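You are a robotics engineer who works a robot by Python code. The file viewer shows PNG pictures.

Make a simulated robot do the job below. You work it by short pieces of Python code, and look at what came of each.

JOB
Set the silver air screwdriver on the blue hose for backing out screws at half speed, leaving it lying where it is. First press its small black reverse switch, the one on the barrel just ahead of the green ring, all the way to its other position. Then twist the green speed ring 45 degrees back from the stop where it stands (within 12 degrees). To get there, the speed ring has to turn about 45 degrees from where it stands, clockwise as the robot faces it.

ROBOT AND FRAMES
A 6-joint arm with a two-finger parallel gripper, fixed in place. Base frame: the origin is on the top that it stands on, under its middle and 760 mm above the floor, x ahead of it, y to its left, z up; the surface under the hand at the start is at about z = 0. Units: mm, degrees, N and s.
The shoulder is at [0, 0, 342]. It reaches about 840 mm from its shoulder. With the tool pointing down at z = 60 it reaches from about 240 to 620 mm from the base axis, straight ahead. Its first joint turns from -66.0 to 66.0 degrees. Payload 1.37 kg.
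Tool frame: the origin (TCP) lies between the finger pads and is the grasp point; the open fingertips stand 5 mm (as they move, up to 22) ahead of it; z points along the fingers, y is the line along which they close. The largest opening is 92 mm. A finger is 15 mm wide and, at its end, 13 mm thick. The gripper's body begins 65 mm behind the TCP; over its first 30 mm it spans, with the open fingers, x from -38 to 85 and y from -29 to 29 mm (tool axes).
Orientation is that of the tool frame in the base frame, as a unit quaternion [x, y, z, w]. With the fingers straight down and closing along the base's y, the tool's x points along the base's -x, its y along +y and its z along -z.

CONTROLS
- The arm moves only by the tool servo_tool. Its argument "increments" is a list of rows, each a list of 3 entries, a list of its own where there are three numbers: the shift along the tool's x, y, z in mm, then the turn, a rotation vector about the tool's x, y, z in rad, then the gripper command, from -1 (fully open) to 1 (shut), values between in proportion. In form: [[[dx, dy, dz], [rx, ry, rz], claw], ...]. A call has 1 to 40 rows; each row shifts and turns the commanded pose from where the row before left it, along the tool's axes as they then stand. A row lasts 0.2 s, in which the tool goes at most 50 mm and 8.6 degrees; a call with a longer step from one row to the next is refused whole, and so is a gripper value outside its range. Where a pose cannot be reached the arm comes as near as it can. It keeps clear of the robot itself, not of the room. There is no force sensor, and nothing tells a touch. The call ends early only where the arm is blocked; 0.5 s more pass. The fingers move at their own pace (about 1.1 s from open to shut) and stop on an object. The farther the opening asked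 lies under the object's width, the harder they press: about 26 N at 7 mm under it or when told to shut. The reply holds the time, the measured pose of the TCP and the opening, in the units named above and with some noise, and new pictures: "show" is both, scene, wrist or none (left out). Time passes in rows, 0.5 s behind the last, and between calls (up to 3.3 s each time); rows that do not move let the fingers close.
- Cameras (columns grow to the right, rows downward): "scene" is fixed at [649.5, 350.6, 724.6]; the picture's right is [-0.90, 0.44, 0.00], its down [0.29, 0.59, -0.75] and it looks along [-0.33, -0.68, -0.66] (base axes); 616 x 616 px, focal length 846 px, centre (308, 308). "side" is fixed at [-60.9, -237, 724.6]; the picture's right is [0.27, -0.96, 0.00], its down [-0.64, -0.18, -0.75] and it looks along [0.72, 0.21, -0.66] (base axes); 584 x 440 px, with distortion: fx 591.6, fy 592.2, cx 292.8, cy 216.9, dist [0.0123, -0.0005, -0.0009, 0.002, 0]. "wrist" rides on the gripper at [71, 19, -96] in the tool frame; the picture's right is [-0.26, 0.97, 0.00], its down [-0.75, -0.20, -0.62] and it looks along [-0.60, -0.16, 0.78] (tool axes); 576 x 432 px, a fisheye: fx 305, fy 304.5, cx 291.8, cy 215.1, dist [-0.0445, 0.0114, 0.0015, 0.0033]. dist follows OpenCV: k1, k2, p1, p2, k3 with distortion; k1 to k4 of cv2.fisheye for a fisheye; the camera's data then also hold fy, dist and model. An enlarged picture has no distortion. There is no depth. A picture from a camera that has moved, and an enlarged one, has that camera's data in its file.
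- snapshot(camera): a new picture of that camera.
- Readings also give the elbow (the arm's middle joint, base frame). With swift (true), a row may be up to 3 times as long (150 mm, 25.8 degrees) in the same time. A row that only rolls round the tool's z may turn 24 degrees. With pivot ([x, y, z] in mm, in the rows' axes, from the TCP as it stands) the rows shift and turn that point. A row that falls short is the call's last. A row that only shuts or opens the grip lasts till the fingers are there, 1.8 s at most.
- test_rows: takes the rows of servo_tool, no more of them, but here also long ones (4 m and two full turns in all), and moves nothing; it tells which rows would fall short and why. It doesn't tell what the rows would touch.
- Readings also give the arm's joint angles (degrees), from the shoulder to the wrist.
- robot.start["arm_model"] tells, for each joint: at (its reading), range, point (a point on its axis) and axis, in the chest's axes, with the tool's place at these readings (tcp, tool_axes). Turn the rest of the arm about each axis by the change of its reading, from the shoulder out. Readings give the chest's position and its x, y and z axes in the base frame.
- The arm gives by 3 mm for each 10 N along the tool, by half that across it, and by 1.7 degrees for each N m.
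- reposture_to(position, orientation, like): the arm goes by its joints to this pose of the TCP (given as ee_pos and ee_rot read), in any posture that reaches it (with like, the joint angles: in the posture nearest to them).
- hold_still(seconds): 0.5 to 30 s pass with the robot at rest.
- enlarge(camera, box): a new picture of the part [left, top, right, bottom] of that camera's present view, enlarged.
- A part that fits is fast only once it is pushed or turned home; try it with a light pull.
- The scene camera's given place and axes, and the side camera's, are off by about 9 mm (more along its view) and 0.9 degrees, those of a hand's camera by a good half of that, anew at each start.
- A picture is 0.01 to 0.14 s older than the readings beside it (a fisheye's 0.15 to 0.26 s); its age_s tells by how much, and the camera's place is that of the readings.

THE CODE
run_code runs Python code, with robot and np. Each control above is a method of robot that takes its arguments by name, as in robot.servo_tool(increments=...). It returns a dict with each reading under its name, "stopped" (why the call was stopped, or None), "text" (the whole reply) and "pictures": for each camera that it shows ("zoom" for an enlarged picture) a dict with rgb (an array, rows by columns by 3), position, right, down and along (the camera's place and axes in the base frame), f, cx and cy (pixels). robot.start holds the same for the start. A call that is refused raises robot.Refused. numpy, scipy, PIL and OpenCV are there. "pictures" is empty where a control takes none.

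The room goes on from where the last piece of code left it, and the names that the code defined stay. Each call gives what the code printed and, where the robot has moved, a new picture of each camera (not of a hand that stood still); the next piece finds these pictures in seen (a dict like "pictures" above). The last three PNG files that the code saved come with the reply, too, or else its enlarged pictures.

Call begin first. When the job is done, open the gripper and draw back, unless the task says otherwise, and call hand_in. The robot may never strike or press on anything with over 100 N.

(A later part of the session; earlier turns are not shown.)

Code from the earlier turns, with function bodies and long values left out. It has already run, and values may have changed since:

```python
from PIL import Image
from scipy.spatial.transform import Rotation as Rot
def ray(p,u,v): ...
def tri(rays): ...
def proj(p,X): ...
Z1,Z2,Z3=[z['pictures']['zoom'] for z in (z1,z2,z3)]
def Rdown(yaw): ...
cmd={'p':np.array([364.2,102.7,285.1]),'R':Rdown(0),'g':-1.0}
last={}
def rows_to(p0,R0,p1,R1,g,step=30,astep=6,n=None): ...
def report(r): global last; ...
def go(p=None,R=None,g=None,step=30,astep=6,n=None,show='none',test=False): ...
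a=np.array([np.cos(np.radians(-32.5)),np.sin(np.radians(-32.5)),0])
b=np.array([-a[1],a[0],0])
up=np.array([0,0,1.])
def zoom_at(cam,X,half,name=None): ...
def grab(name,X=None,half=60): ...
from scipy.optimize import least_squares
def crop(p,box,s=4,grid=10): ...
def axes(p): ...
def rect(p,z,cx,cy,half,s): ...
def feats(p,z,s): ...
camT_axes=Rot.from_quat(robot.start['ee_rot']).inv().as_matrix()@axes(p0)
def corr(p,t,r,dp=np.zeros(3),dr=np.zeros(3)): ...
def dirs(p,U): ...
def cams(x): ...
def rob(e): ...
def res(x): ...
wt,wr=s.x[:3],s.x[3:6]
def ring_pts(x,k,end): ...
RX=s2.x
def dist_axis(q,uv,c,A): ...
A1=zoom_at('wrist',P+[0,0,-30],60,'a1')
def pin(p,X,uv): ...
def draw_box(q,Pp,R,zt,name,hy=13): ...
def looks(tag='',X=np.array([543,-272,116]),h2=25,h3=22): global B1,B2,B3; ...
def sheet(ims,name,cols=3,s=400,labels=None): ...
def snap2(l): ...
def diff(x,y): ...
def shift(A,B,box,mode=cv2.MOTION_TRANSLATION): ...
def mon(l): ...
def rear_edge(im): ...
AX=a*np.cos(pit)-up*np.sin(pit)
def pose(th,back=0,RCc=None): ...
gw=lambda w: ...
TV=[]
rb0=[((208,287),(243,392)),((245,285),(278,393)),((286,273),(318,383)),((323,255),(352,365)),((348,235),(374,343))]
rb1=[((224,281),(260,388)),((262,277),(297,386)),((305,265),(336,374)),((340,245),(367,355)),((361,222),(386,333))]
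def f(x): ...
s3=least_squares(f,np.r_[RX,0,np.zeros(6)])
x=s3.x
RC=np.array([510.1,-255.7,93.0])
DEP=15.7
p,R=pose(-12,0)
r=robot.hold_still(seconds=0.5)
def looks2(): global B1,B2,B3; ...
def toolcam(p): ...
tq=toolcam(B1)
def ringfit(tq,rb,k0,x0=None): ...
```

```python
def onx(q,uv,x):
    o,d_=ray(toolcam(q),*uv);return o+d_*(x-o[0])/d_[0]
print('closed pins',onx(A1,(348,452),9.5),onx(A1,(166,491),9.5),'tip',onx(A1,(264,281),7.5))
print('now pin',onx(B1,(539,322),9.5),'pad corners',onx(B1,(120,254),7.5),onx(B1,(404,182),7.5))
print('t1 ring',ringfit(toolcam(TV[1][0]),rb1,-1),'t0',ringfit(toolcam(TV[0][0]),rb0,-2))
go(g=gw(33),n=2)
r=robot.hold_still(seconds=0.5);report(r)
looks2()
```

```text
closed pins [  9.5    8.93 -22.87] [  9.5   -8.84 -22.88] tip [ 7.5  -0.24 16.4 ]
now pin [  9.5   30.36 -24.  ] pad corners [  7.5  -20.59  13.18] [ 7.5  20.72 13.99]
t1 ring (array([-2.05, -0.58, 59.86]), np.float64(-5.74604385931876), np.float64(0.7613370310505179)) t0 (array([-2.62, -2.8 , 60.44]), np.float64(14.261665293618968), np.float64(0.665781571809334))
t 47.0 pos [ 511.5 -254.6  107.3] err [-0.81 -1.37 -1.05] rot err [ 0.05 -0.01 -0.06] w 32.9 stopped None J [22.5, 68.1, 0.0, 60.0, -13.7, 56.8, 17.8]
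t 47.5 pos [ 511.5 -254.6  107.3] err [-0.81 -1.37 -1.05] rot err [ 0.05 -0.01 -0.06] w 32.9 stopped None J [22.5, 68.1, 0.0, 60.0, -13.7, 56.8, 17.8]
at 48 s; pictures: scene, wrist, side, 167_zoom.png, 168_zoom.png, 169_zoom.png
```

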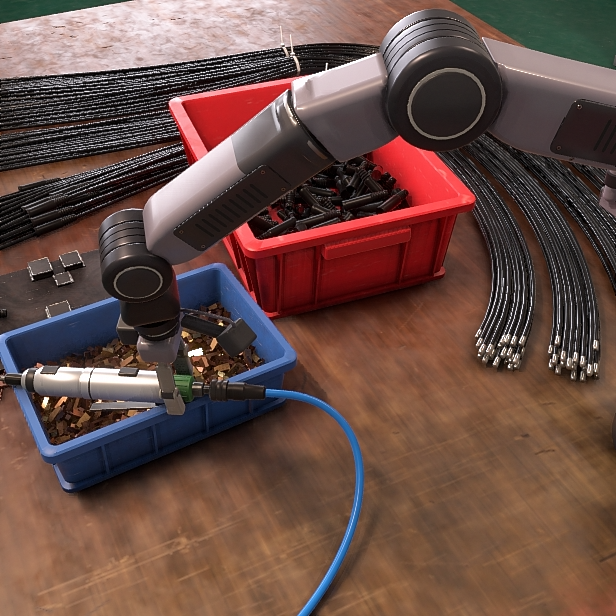

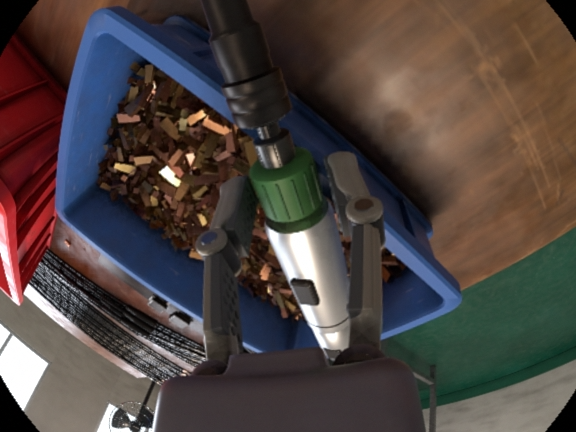

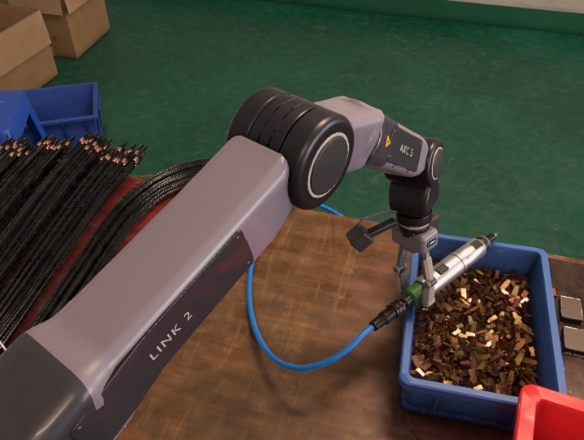

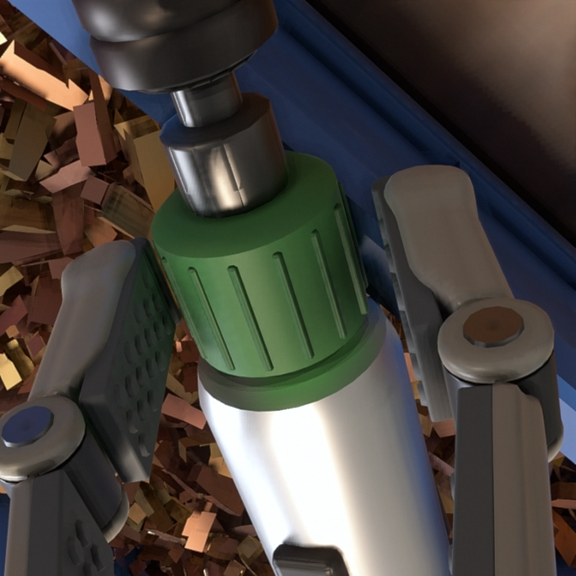

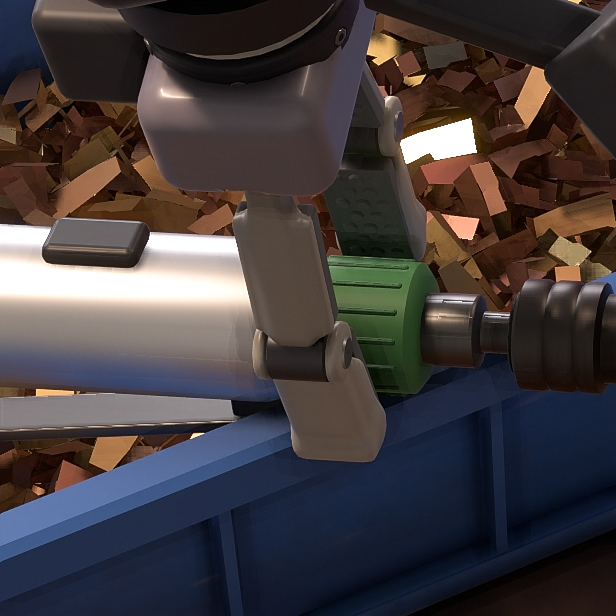

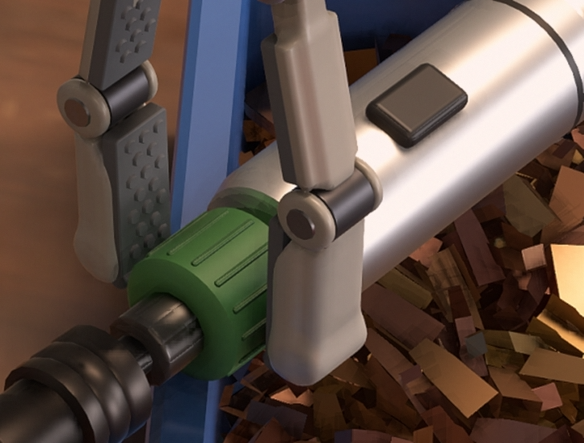

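```python
for q,r in TV:
    print(Rot.from_quat(r['ee_rot']).inv().apply(np.array(q['position'])-r['ee_pos']))
go(cmd['p']+cmd['R'].apply([-1,-1.5,2.8]),n=2)
r=robot.hold_still(seconds=0.5);report(r)
looks2()
```

```text
[ 71.21  20.66 -96.71]
[ 70.4   21.89 -95.67]
t 48.3 pos [ 512.9 -256.4  106.2] err [ 0.92 -0.95  0.31] rot err [ 0.05 -0.01 -0.06] w 32.9 stopped None J [22.7, 68.5, 0.0, 59.6, -13.7, 56.8, 17.6]
t 48.8 pos [ 512.8 -256.4  106.2] err [ 0.82 -0.95  0.31] rot err [ 0.05 -0.01 -0.06] w 32.9 stopped None J [22.7, 68.5, 0.0, 59.6, -13.7, 56.8, 17.6]
at 49 s; pictures: scene, wrist, side, 173_zoom.png, 174_zoom.png, 175_zoom.png
```

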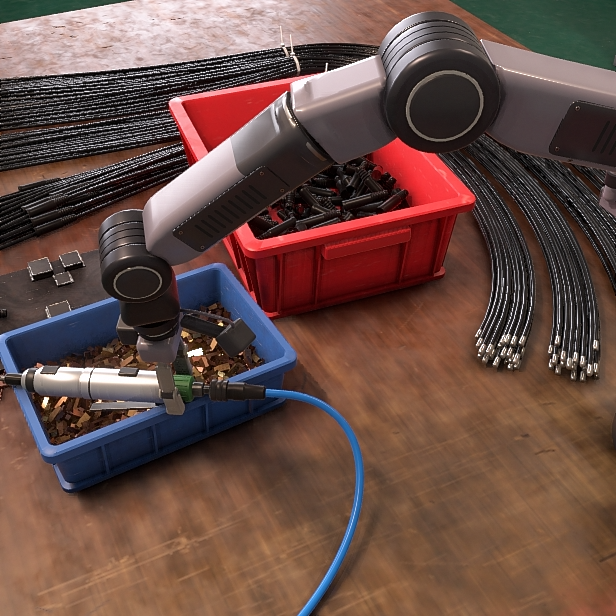

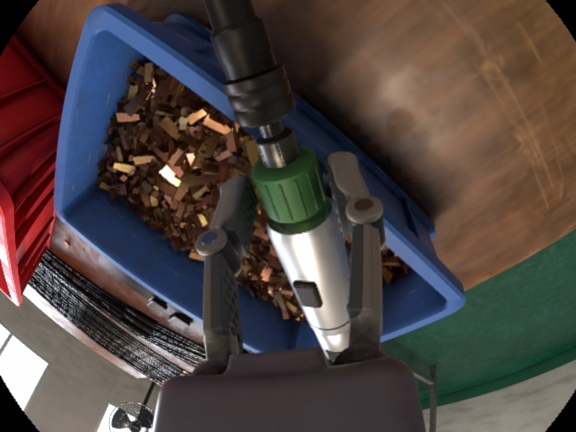

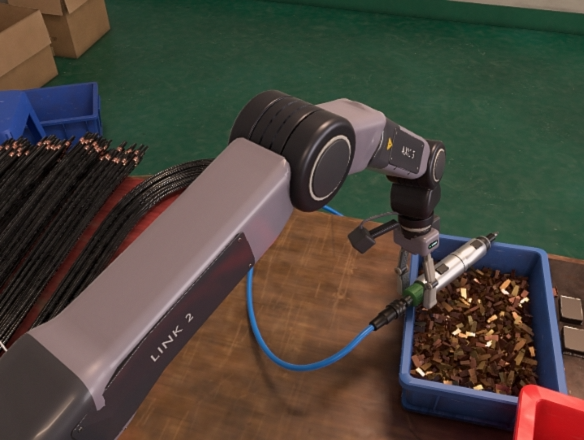

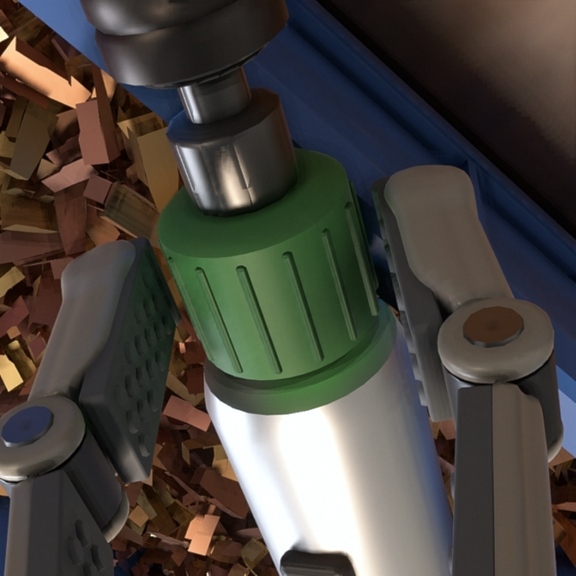

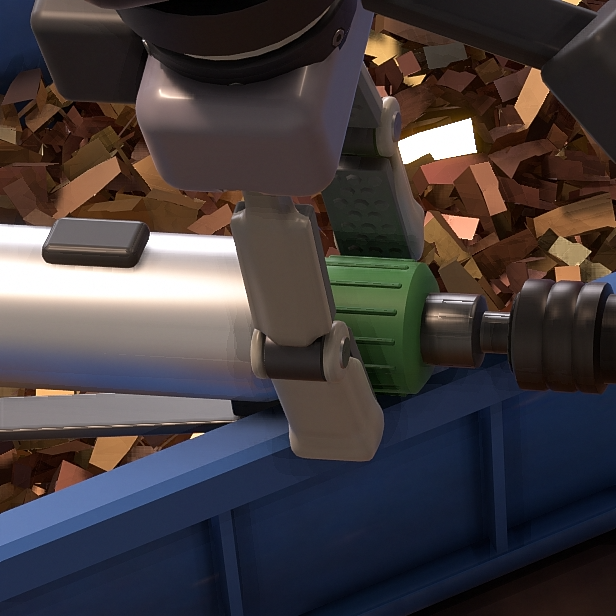

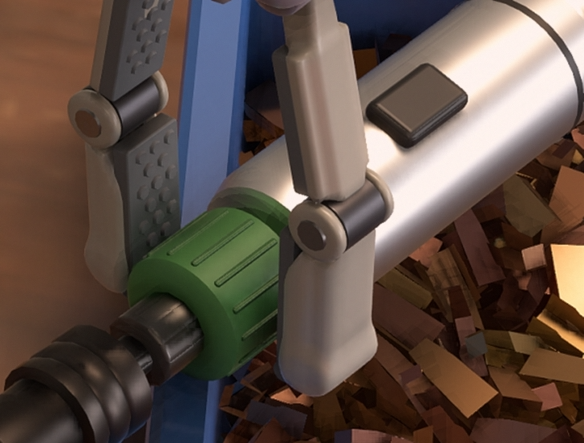

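```python
rf=ringfit(toolcam(B1),[((199,269),(239,371)),((240,267),(278,372)),((286,254),(319,360)),((324,231),(351,338)),((348,203),(373,312))],-1);print(rf)
pre2,pre3=B2,B3
go(g=gw(28.5),n=2)
go(g=gw(22),n=3)
r=robot.hold_still(seconds=0.5);report(r)
looks2()
zz=robot.enlarge(camera='scene',box=[0,310,290,460])['pictures']['zoom']
print('pad',shift(Z1['rgb'],zz['rgb'],(80,260,135,292))[0],'coupler',shift(Z1['rgb'],zz['rgb'],(440,292,570,345))[0])
Image.fromarray(B1['rgb']).save('b1.png');Image.fromarray(B2['rgb']).save('b2.png');Image.fromarray(B3['rgb']).save('b3.png')
```

```text
(array([ 0.7 , -0.07, 12.38]), np.float64(-6.431402000545851), np.float64(1.0789112522275592))
t 49.3 pos [ 512.8 -256.4  106.1] err [ 0.82 -0.95  0.21] rot err [ 0.05 -0.01 -0.06] w 28.8 stopped None J [22.7, 68.5, 0.0, 59.6, -13.7, 56.8, 17.6]
t 50.5 pos [ 513.  -256.2  106.2] err [ 1.02 -0.75  0.31] rot err [ 0.05 -0.01 -0.06] w 26.0 stopped None J [22.7, 68.5, 0.0, 59.6, -13.6, 56.7, 17.6]
t 51.0 pos [ 513.  -256.2  106.2] err [ 1.02 -0.75  0.31] rot err [ 0.05 -0.01 -0.06] w 26.0 stopped None J [22.7, 68.5, 0.0, 59.6, -13.6, 56.7, 17.6]
pad [-0.75 -0.85] coupler [-0.81 -0.84]
at 51 s; pictures: scene, wrist, side, b1.png, b2.png, b3.png
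```

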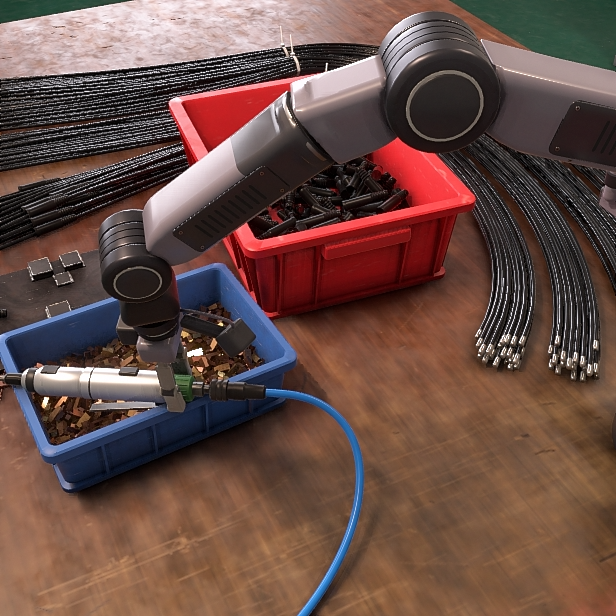

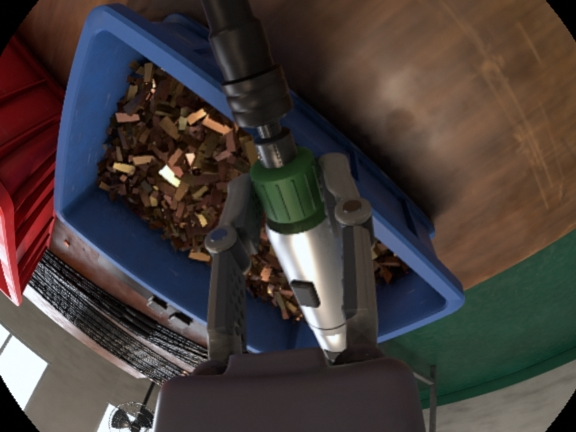

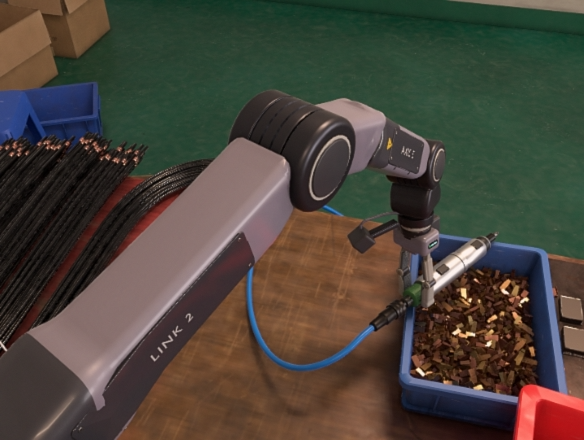

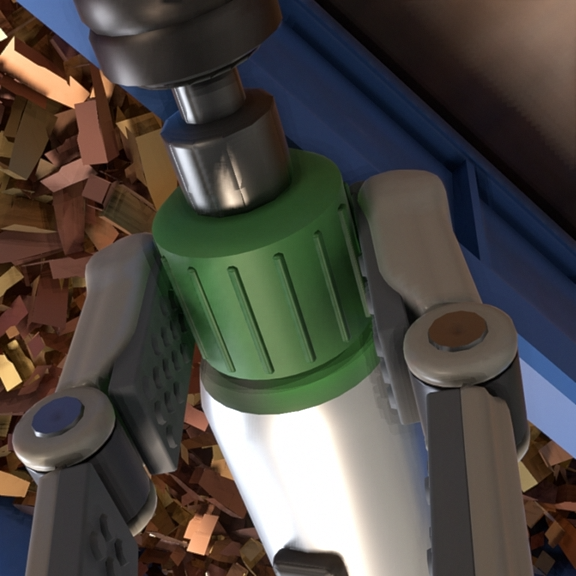

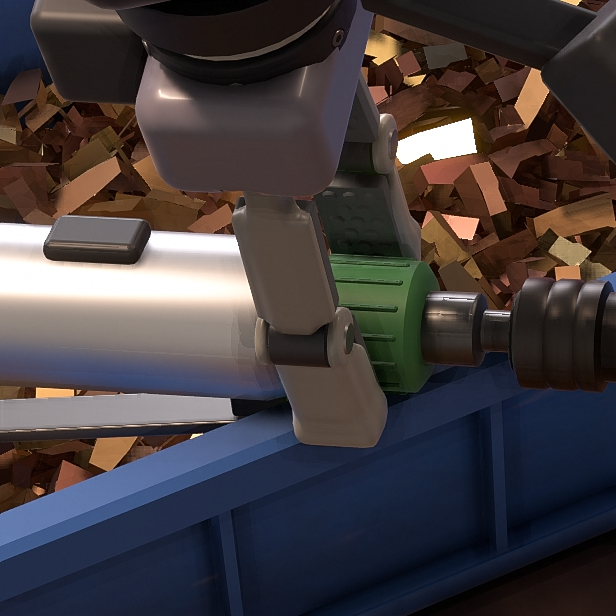

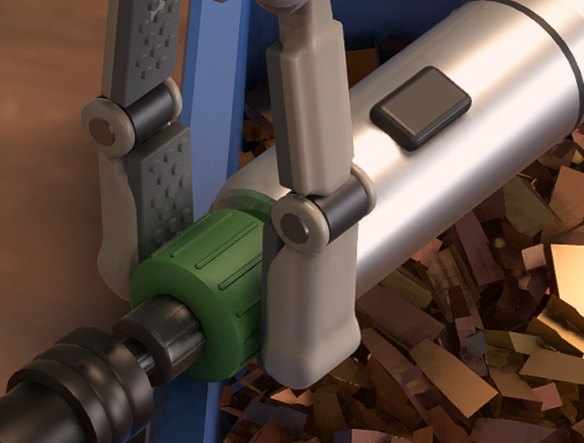

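```python
DEP=12.7
RC=cmd['p']+cmd['R'].apply([0,0,DEP]);print(RC)
TH=-12
G1,G2,G3=B1,B2,B3
def twist(th,dRC=np.zeros(3),step=2.0):
    global TH,RC
    n=int(np.ceil(max(abs(th-TH)/step,1)));rows=[];p,R=cmd['p'],cmd['R']
    for i in range(1,n+1):
        p1,R1=pose(TH+(th-TH)*i/n,0,RC+dRC*i/n)
        rows+=rows_to(p,R,p1,R1,cmd['g'],n=1);p,R=p1,R1
    r=robot.servo_tool(increments=rows,show='none');cmd.update(p=p,R=R);TH=th;RC=RC+dRC
    report(r)
def check():
    looks2()
    zz=robot.enlarge(camera='scene',box=[0,310,290,460])['pictures']['zoom']
    try: print('pad',shift(Z1['rgb'],zz['rgb'],(80,260,135,292))[0],'coupler',shift(Z1['rgb'],zz['rgb'],(440,292,570,345))[0],'nose',shift(Z1['rgb'],zz['rgb'],(5,275,70,320))[0])
    except Exception as e: print('track fail')
    Image.fromarray(B1['rgb']).save('b1.png');Image.fromarray(B2['rgb']).save('b2.png');Image.fromarray(B3['rgb']).save('b3.png')
twist(-4);check()
```

```text
[ 510.19 -257.45   93.47]
t 52.1 pos [ 512.  -257.3  105.7] err [ 0.96 -0.36 -0.43] rot err [-0.05 -0.04  0.24] w 26.0 stopped None J [25.5, 67.2, 0.0, 61.8, -4.7, 53.5, 9.6]
pad [ 1.34 -4.1 ] coupler [-0.59 -1.9 ] nose [-0.48 -1.28]
at 52 s; pictures: scene, wrist, side, b1.png, b2.png, b3.png
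```

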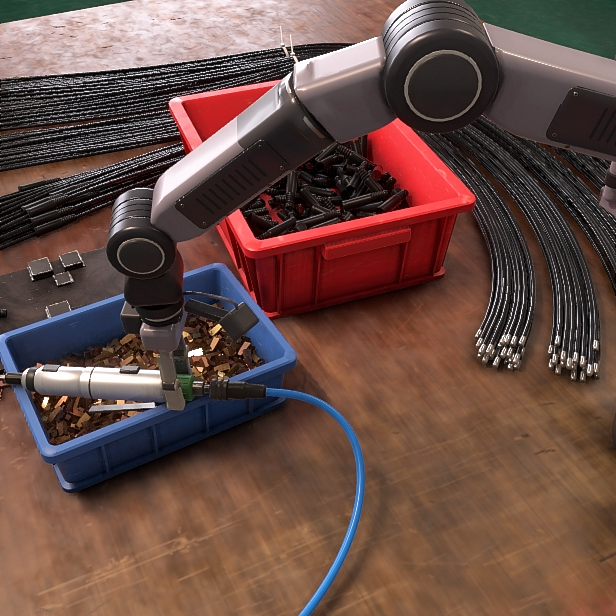

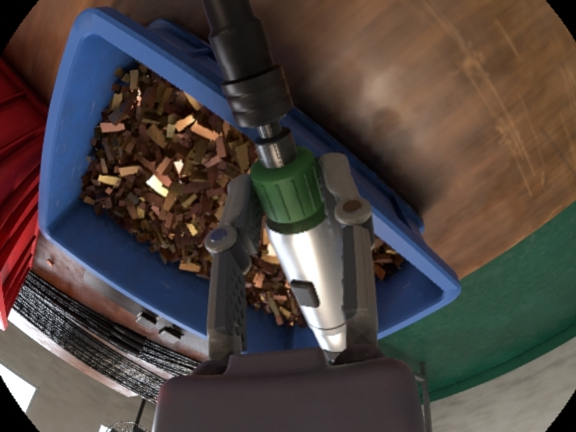

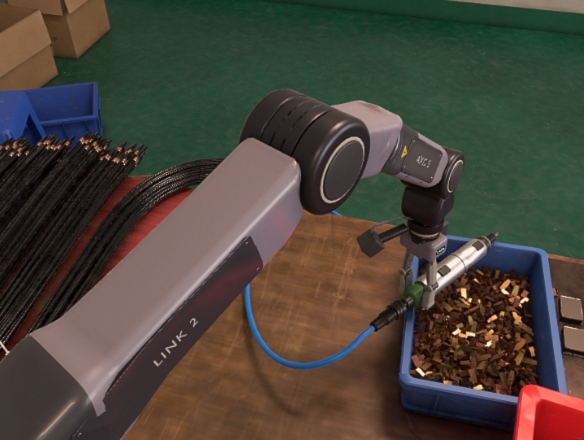

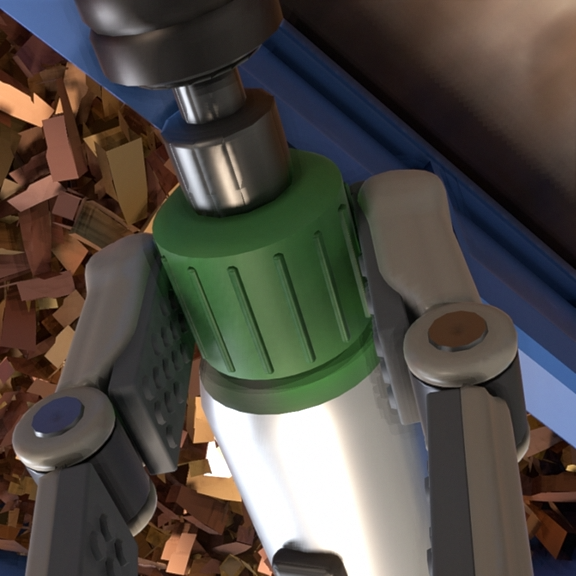

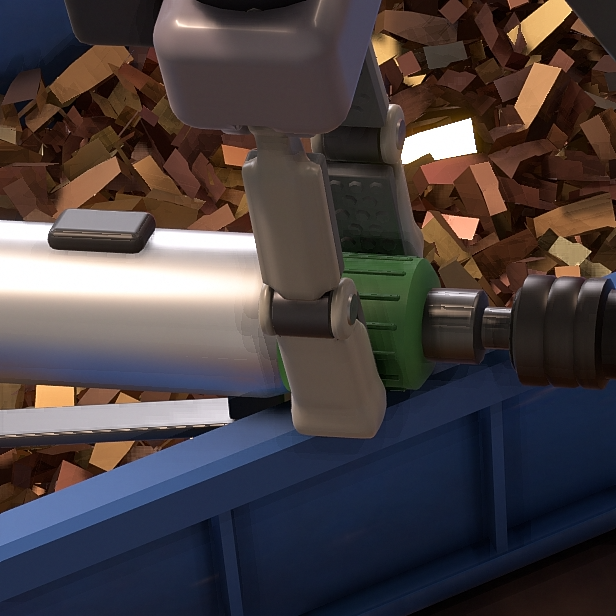

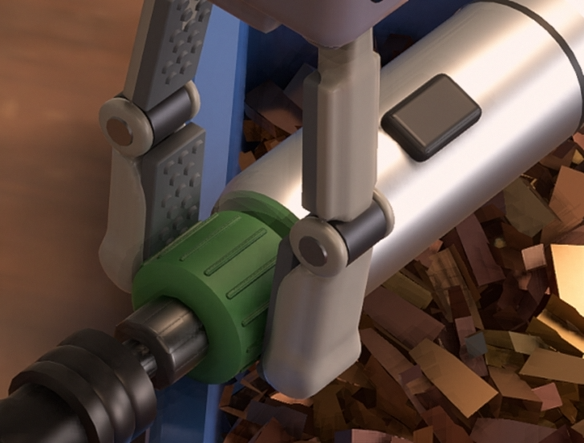

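```python
def shift3(p2a,p2b,p3a,p3b,X,box2,box3):
    s2_=shift(p2a['rgb'],p2b['rgb'],box2)[0];s3_=shift(p3a['rgb'],p3b['rgb'],box3)[0]
    J=np.vstack([np.stack([(proj(p,X+d)-proj(p,X))[0] for d in (a,b,up)],1) for p in (p2a,p3a)])
    sol=np.linalg.lstsq(J,np.r_[s2_,s3_],rcond=None);return sol[0],sol[1]
Xc=np.array([475,-227,97.])
print('coupler after grip',shift3(pre2,G2,pre3,G3,Xc,(480,270,610,395),(5,320,150,440)))
print('coupler after twist',shift3(pre2,B2,pre3,B3,Xc,(480,270,610,395),(5,320,150,440)))
c1=robot.enlarge(camera='scene',box=[135,375,215,425])['pictures']['zoom']
c2=robot.enlarge(camera='scene',box=[0,350,70,410])['pictures']['zoom']
c3=robot.enlarge(camera='side',box=[455,222,515,267])['pictures']['zoom']
```

```text
coupler after grip (array([ 0.06, -0.46, -0.1 ]), array([0.01]))
coupler after twist (array([ 0.05, -1.17, -0.17]), array([0.14]))
at 52 s; pictures: 191_zoom.png, 192_zoom.png, 193_zoom.png
```

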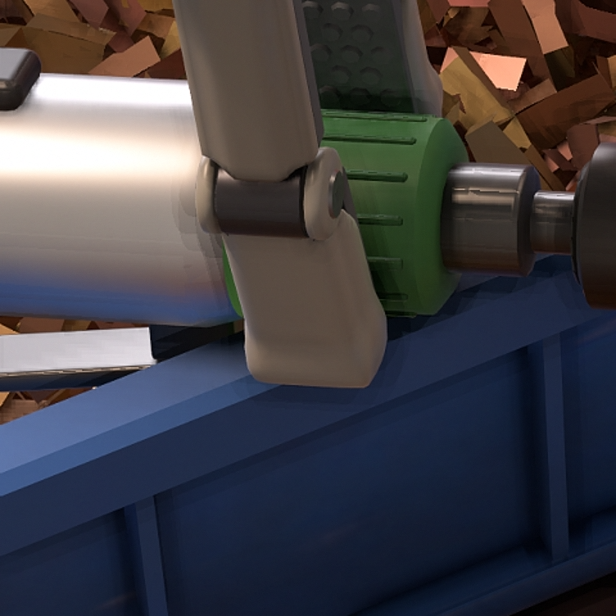

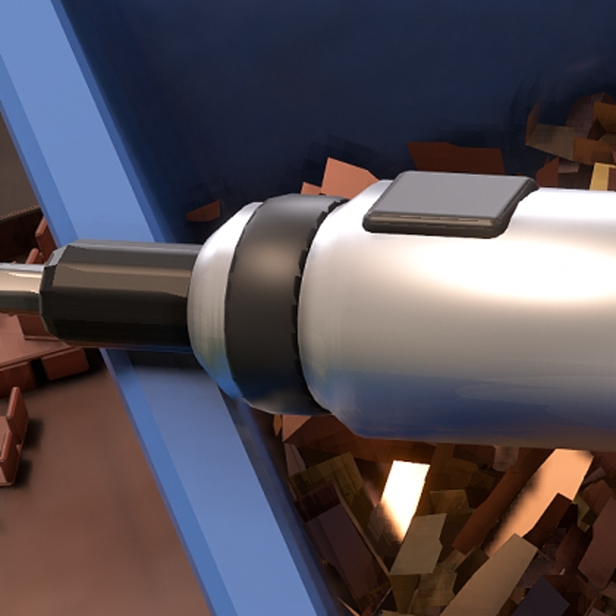

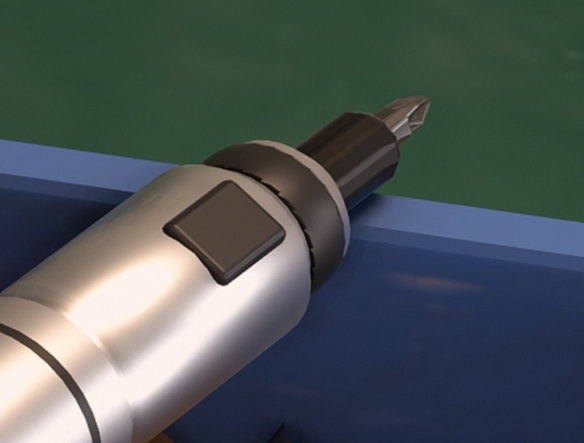

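```python
twist(-4,np.array([0,0,-2.5]),step=2)
looks2();H1,H2,H3=B1,B2,B3
print('coupler after press',shift3(pre2,B2,pre3,B3,Xc,(480,270,610,395),(5,320,150,440)))
twist(1);check()
print('coupler after twist',shift3(pre2,B2,pre3,B3,Xc,(480,270,610,395),(5,320,150,440)))
print('switch in hand view',shift(G1['rgb'],B1['rgb'],(262,538,360,574))[0],'ribs',shift(G1['rgb'],B1['rgb'],(215,250,330,375))[0])
```

```text
t 52.4 pos [ 512.1 -257.2  105.6] err [ 1.06 -0.26  1.97] rot err [-0.3  -0.08  0.25] w 26.0 stopped None J [25.4, 67.1, 0.0, 61.9, -4.9, 53.4, 9.8]
coupler after press (array([ 0.11, -1.23, -0.26]), array([0.02]))
t 53.3 pos [ 511.5 -258.6  105.7] err [ 1.05 -0.73  2.04] rot err [-0.44  0.21  0.23] w 26.0 stopped None J [27.2, 66.9, 0.0, 62.5, 0.9, 52.5, 4.6]
pad [ 1.74 -4.9 ] coupler [-0.58 -2.49] nose [-0.49 -1.45]
coupler after twist (array([ 0.19, -1.88, -0.3 ]), array([0.]))
switch in hand view [ 3.09 -0.37] ribs [0.24 1.15]
at 53 s; pictures: scene, wrist, side, b1.png, b2.png, b3.png
```

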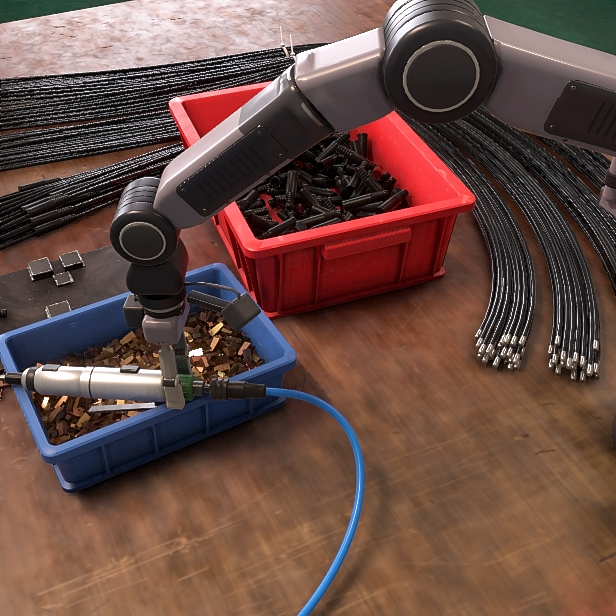

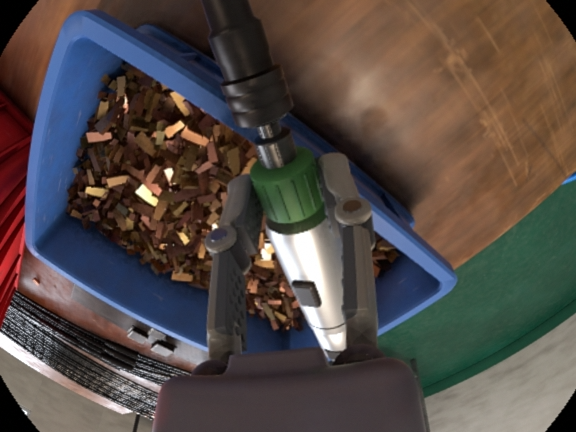

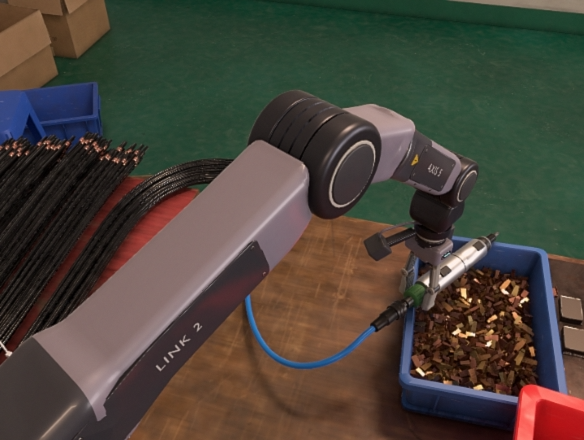

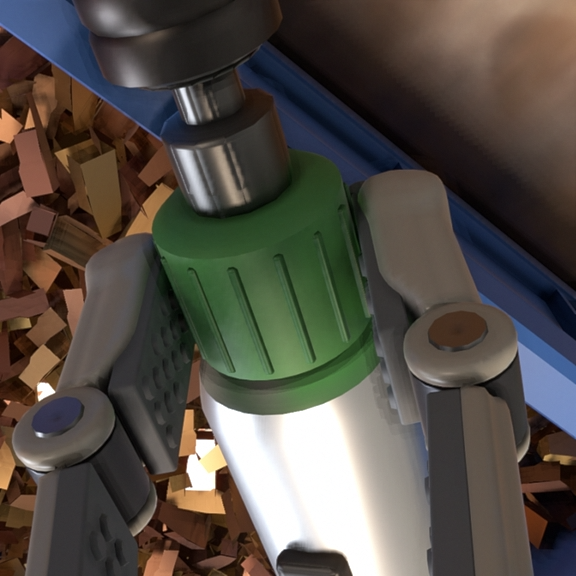

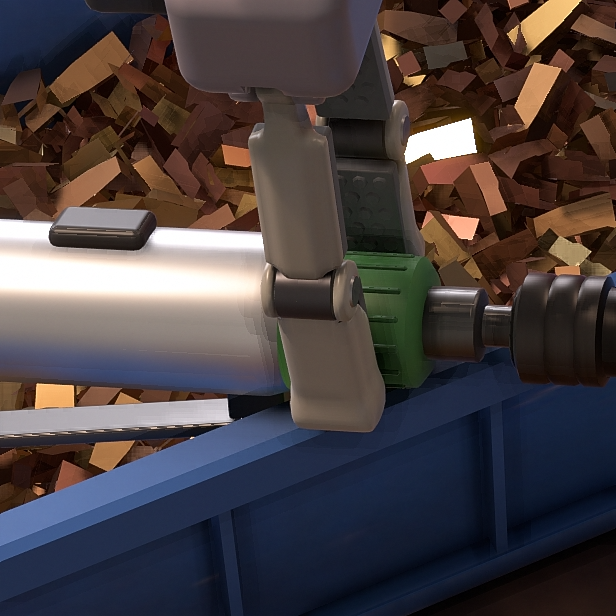

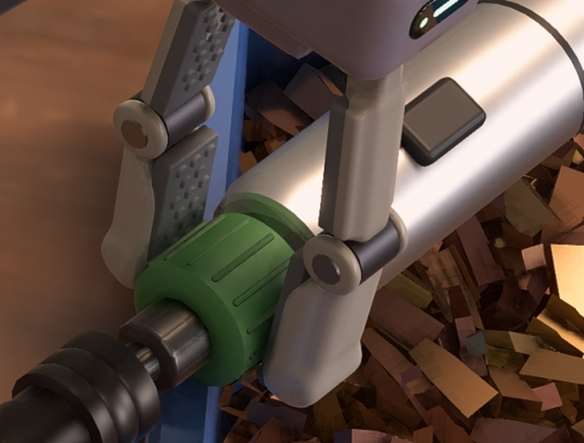

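```python
WB=[235,215,395,375]
def wsw(): return robot.enlarge(camera='wrist',box=WB)['pictures']['zoom']
K0=wsw()
twist(8);check()
K1=wsw()
print('coupler after twist',shift3(pre2,B2,pre3,B3,Xc,(480,270,610,395),(5,320,150,440)))
print('switch in hand view',shift(G1['rgb'],B1['rgb'],(262,538,360,574))[0],'ribs',shift(G1['rgb'],B1['rgb'],(215,250,330,375))[0])
sheet([K0['rgb'],K1['rgb']],'b1.png',cols=2,s=576)
```

```text
t 54.4 pos [ 509.6 -260.7  106.5] err [-0.01 -1.52  2.96] rot err [-0.58  0.01  0.26] w 26.0 stopped None J [29.7, 66.7, 0.0, 63.3, 9.8, 51.8, -3.5]
pad [ 1.24 -5.18] coupler [-1.26 -2.02] nose [-1.02 -1.54]
coupler after twist (array([ 0.47, -1.76, -0.39]), array([0.08]))
switch in hand view [17.79 -0.67] ribs [0.85 1.73]
at 54 s; pictures: scene, wrist, side, b2.png, b3.png, b1.png
```

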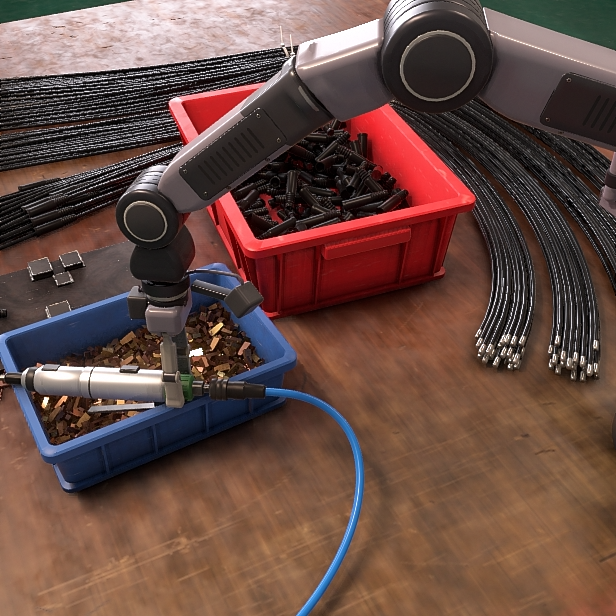

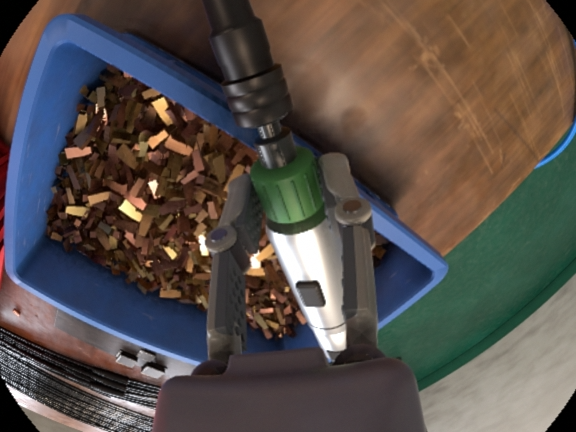

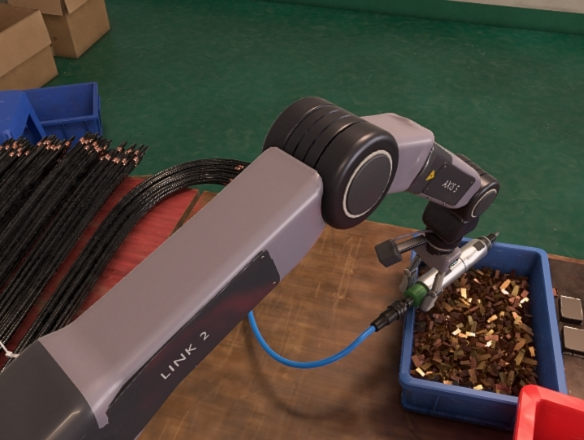

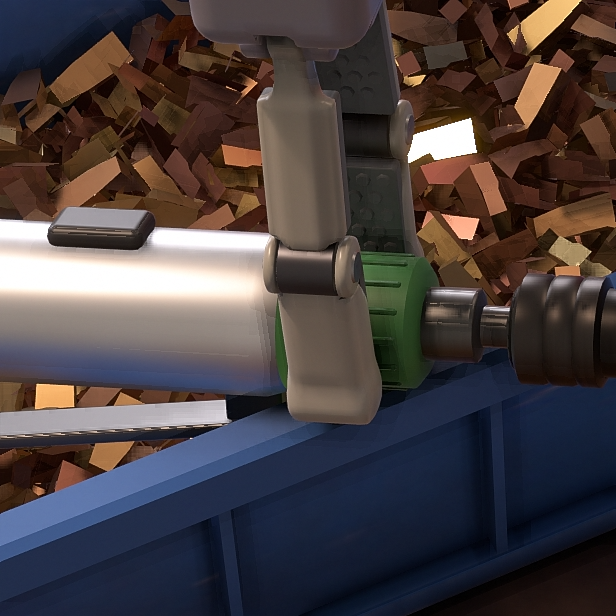

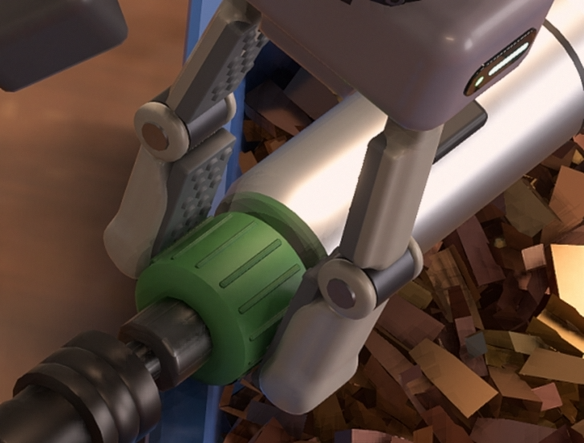

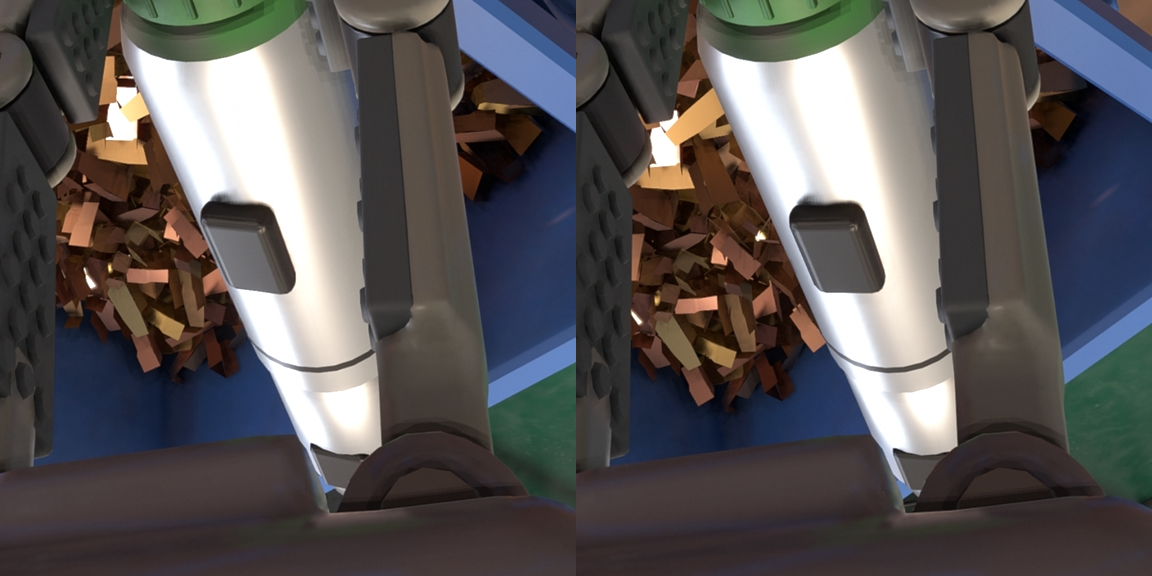

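```python
KK=[K1['rgb']]
for th in (18,28):
    twist(th);check();KK.append(wsw()['rgb'])
    try: print('coupler',shift3(pre2,B2,pre3,B3,Xc,(480,270,610,395),(5,320,150,440)))
    except Exception: print('nf')
    print('ribs',shift(G1['rgb'],B1['rgb'],(215,250,330,375))[0])
    if abs(np.array(last['ee_pos'])-cmd['p']).max()>5: break
sheet(KK+[B1['rgb']],'b1.png',cols=2,s=500)
```

```text
t 55.7 pos [ 507.2 -263.   105.3] err [-1.24 -2.01  2.26] rot err [-0.6   0.04  0.24] w 26.0 stopped None J [33.2, 67.5, 0.0, 63.4, 22.1, 53.2, -14.6]
pad [ 0.44 -3.9 ] coupler [-1.01 -3.5 ] nose [-0.94 -1.83]
coupler (array([ 0.48, -2.43, -0.1 ]), array([0.16]))
ribs [1.37 2.36]
t 56.9 pos [ 508.8 -264.4  103.8] err [ 1.48 -1.71  1.62] rot err [-0.28 -0.12  0.03] w 26.0 stopped None J [36.5, 69.3, 0.0, 62.3, 33.6, 57.1, -24.4]
pad [ 0.26 -4.41] coupler [-1.96 -1.38] nose [-1.68 -1.24]
coupler (array([ 0.59, -0.99, -0.06]), array([0.28]))
ribs [1.57 2.46]
at 57 s; pictures: scene, wrist, side, b2.png, b3.png, b1.png
```

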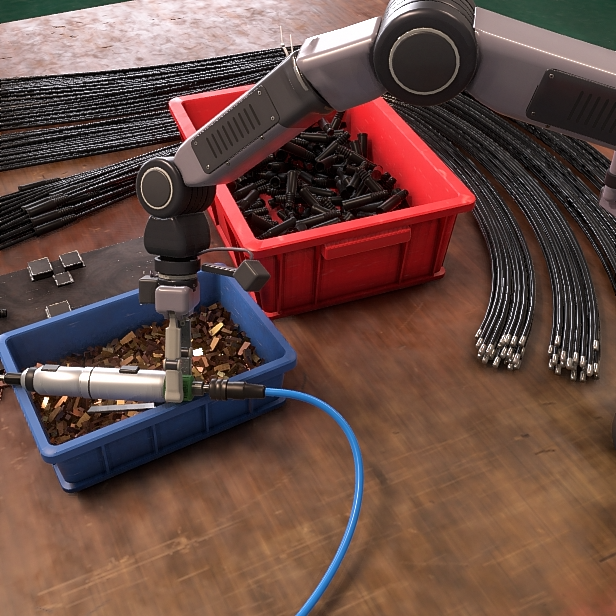

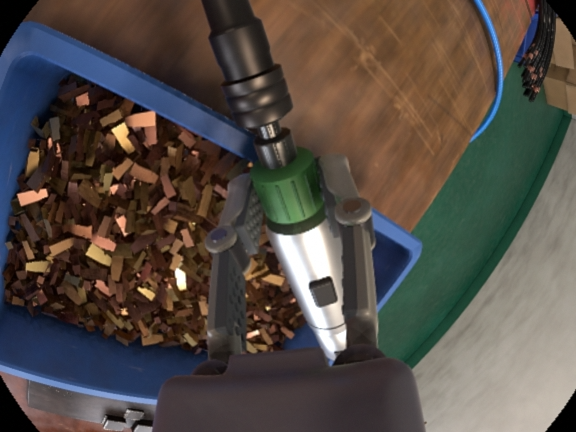

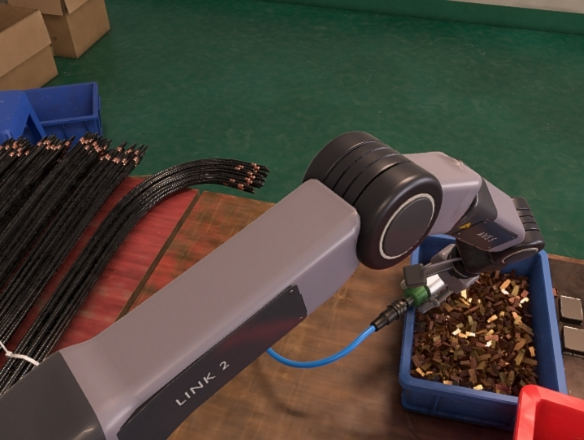

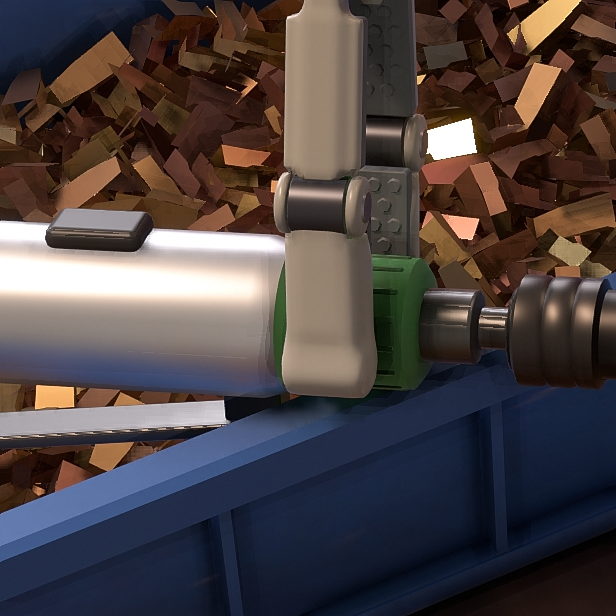

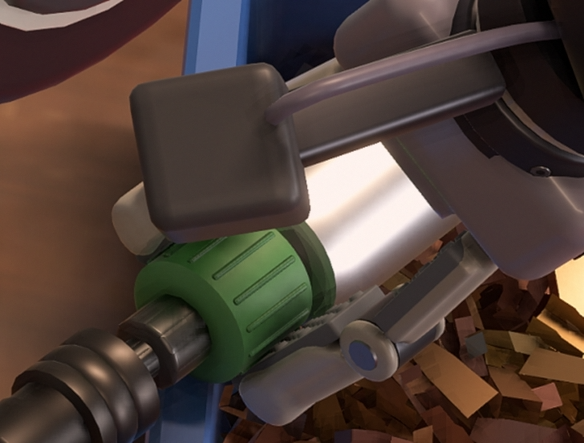

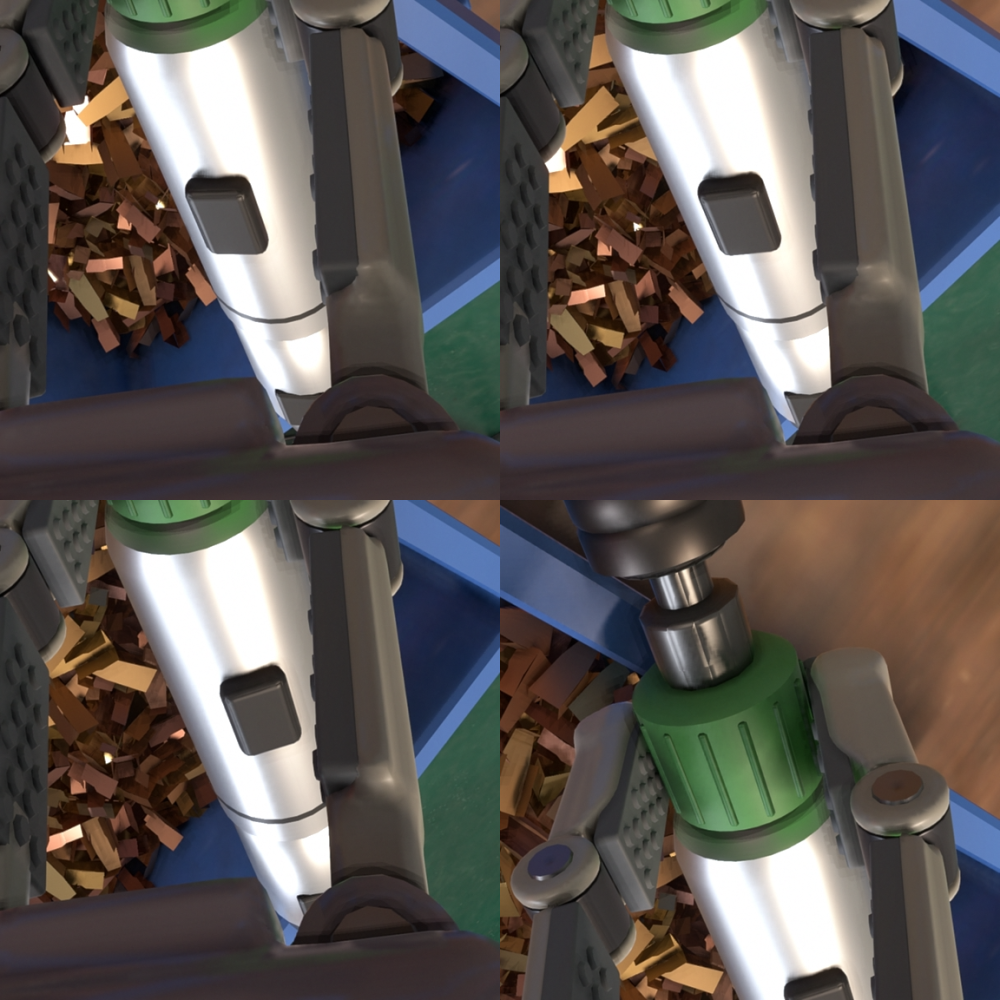

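```python
twist(27.5,np.array([0,0,1.8]))
go(g=gw(38),n=3)
check()
twist(0,np.array([0,0,0.7]),step=4)
r=robot.hold_still(seconds=0.5);report(r)
check();K2=wsw()
print('coupler',shift3(pre2,B2,pre3,B3,Xc,(480,270,610,395),(5,320,150,440)))
sheet([B1['rgb'],K2['rgb']],'b1.png',cols=2,s=576)
```

```text
t 57.3 pos [ 509.  -263.9  103.9] err [ 1.63 -1.29 -0.13] rot err [-0.49 -0.06 -0.07] w 26.0 stopped None J [36.3, 69.2, 0.0, 62.4, 32.9, 56.8, -23.7]
t 58.5 pos [ 507.7 -263.4  104.1] err [ 0.33 -0.79  0.07] rot err [-0.04  0.19 -0.11] w 37.7 stopped None J [36.2, 69.2, 0.0, 62.5, 32.9, 57.1, -23.5]
pad [-0.53 -2.67] coupler [-2.11 -0.03] nose [-1.68 -0.79]
t 60.4 pos [ 510.6 -259.3  106.7] err [ 0.03 -1.61  0.54] rot err [0.03 0.02 0.34] w 37.7 stopped None J [26.9, 66.8, 0.0, 62.4, 0.2, 52.8, 5.2]
t 60.9 pos [ 510.8 -259.2  106.9] err [ 0.23 -1.51  0.74] rot err [ 0.14 -0.01  0.34] w 37.7 stopped None J [26.9, 66.8, 0.0, 62.4, 0.3, 52.8, 5.2]
pad [-0.57 -2.66] coupler [-1.82 -0.4 ] nose [-1.66 -0.81]
coupler (array([ 0.41, -0.4 , -0.13]), array([0.11]))
at 61 s; pictures: scene, wrist, side, b2.png, b3.png, b1.png
```

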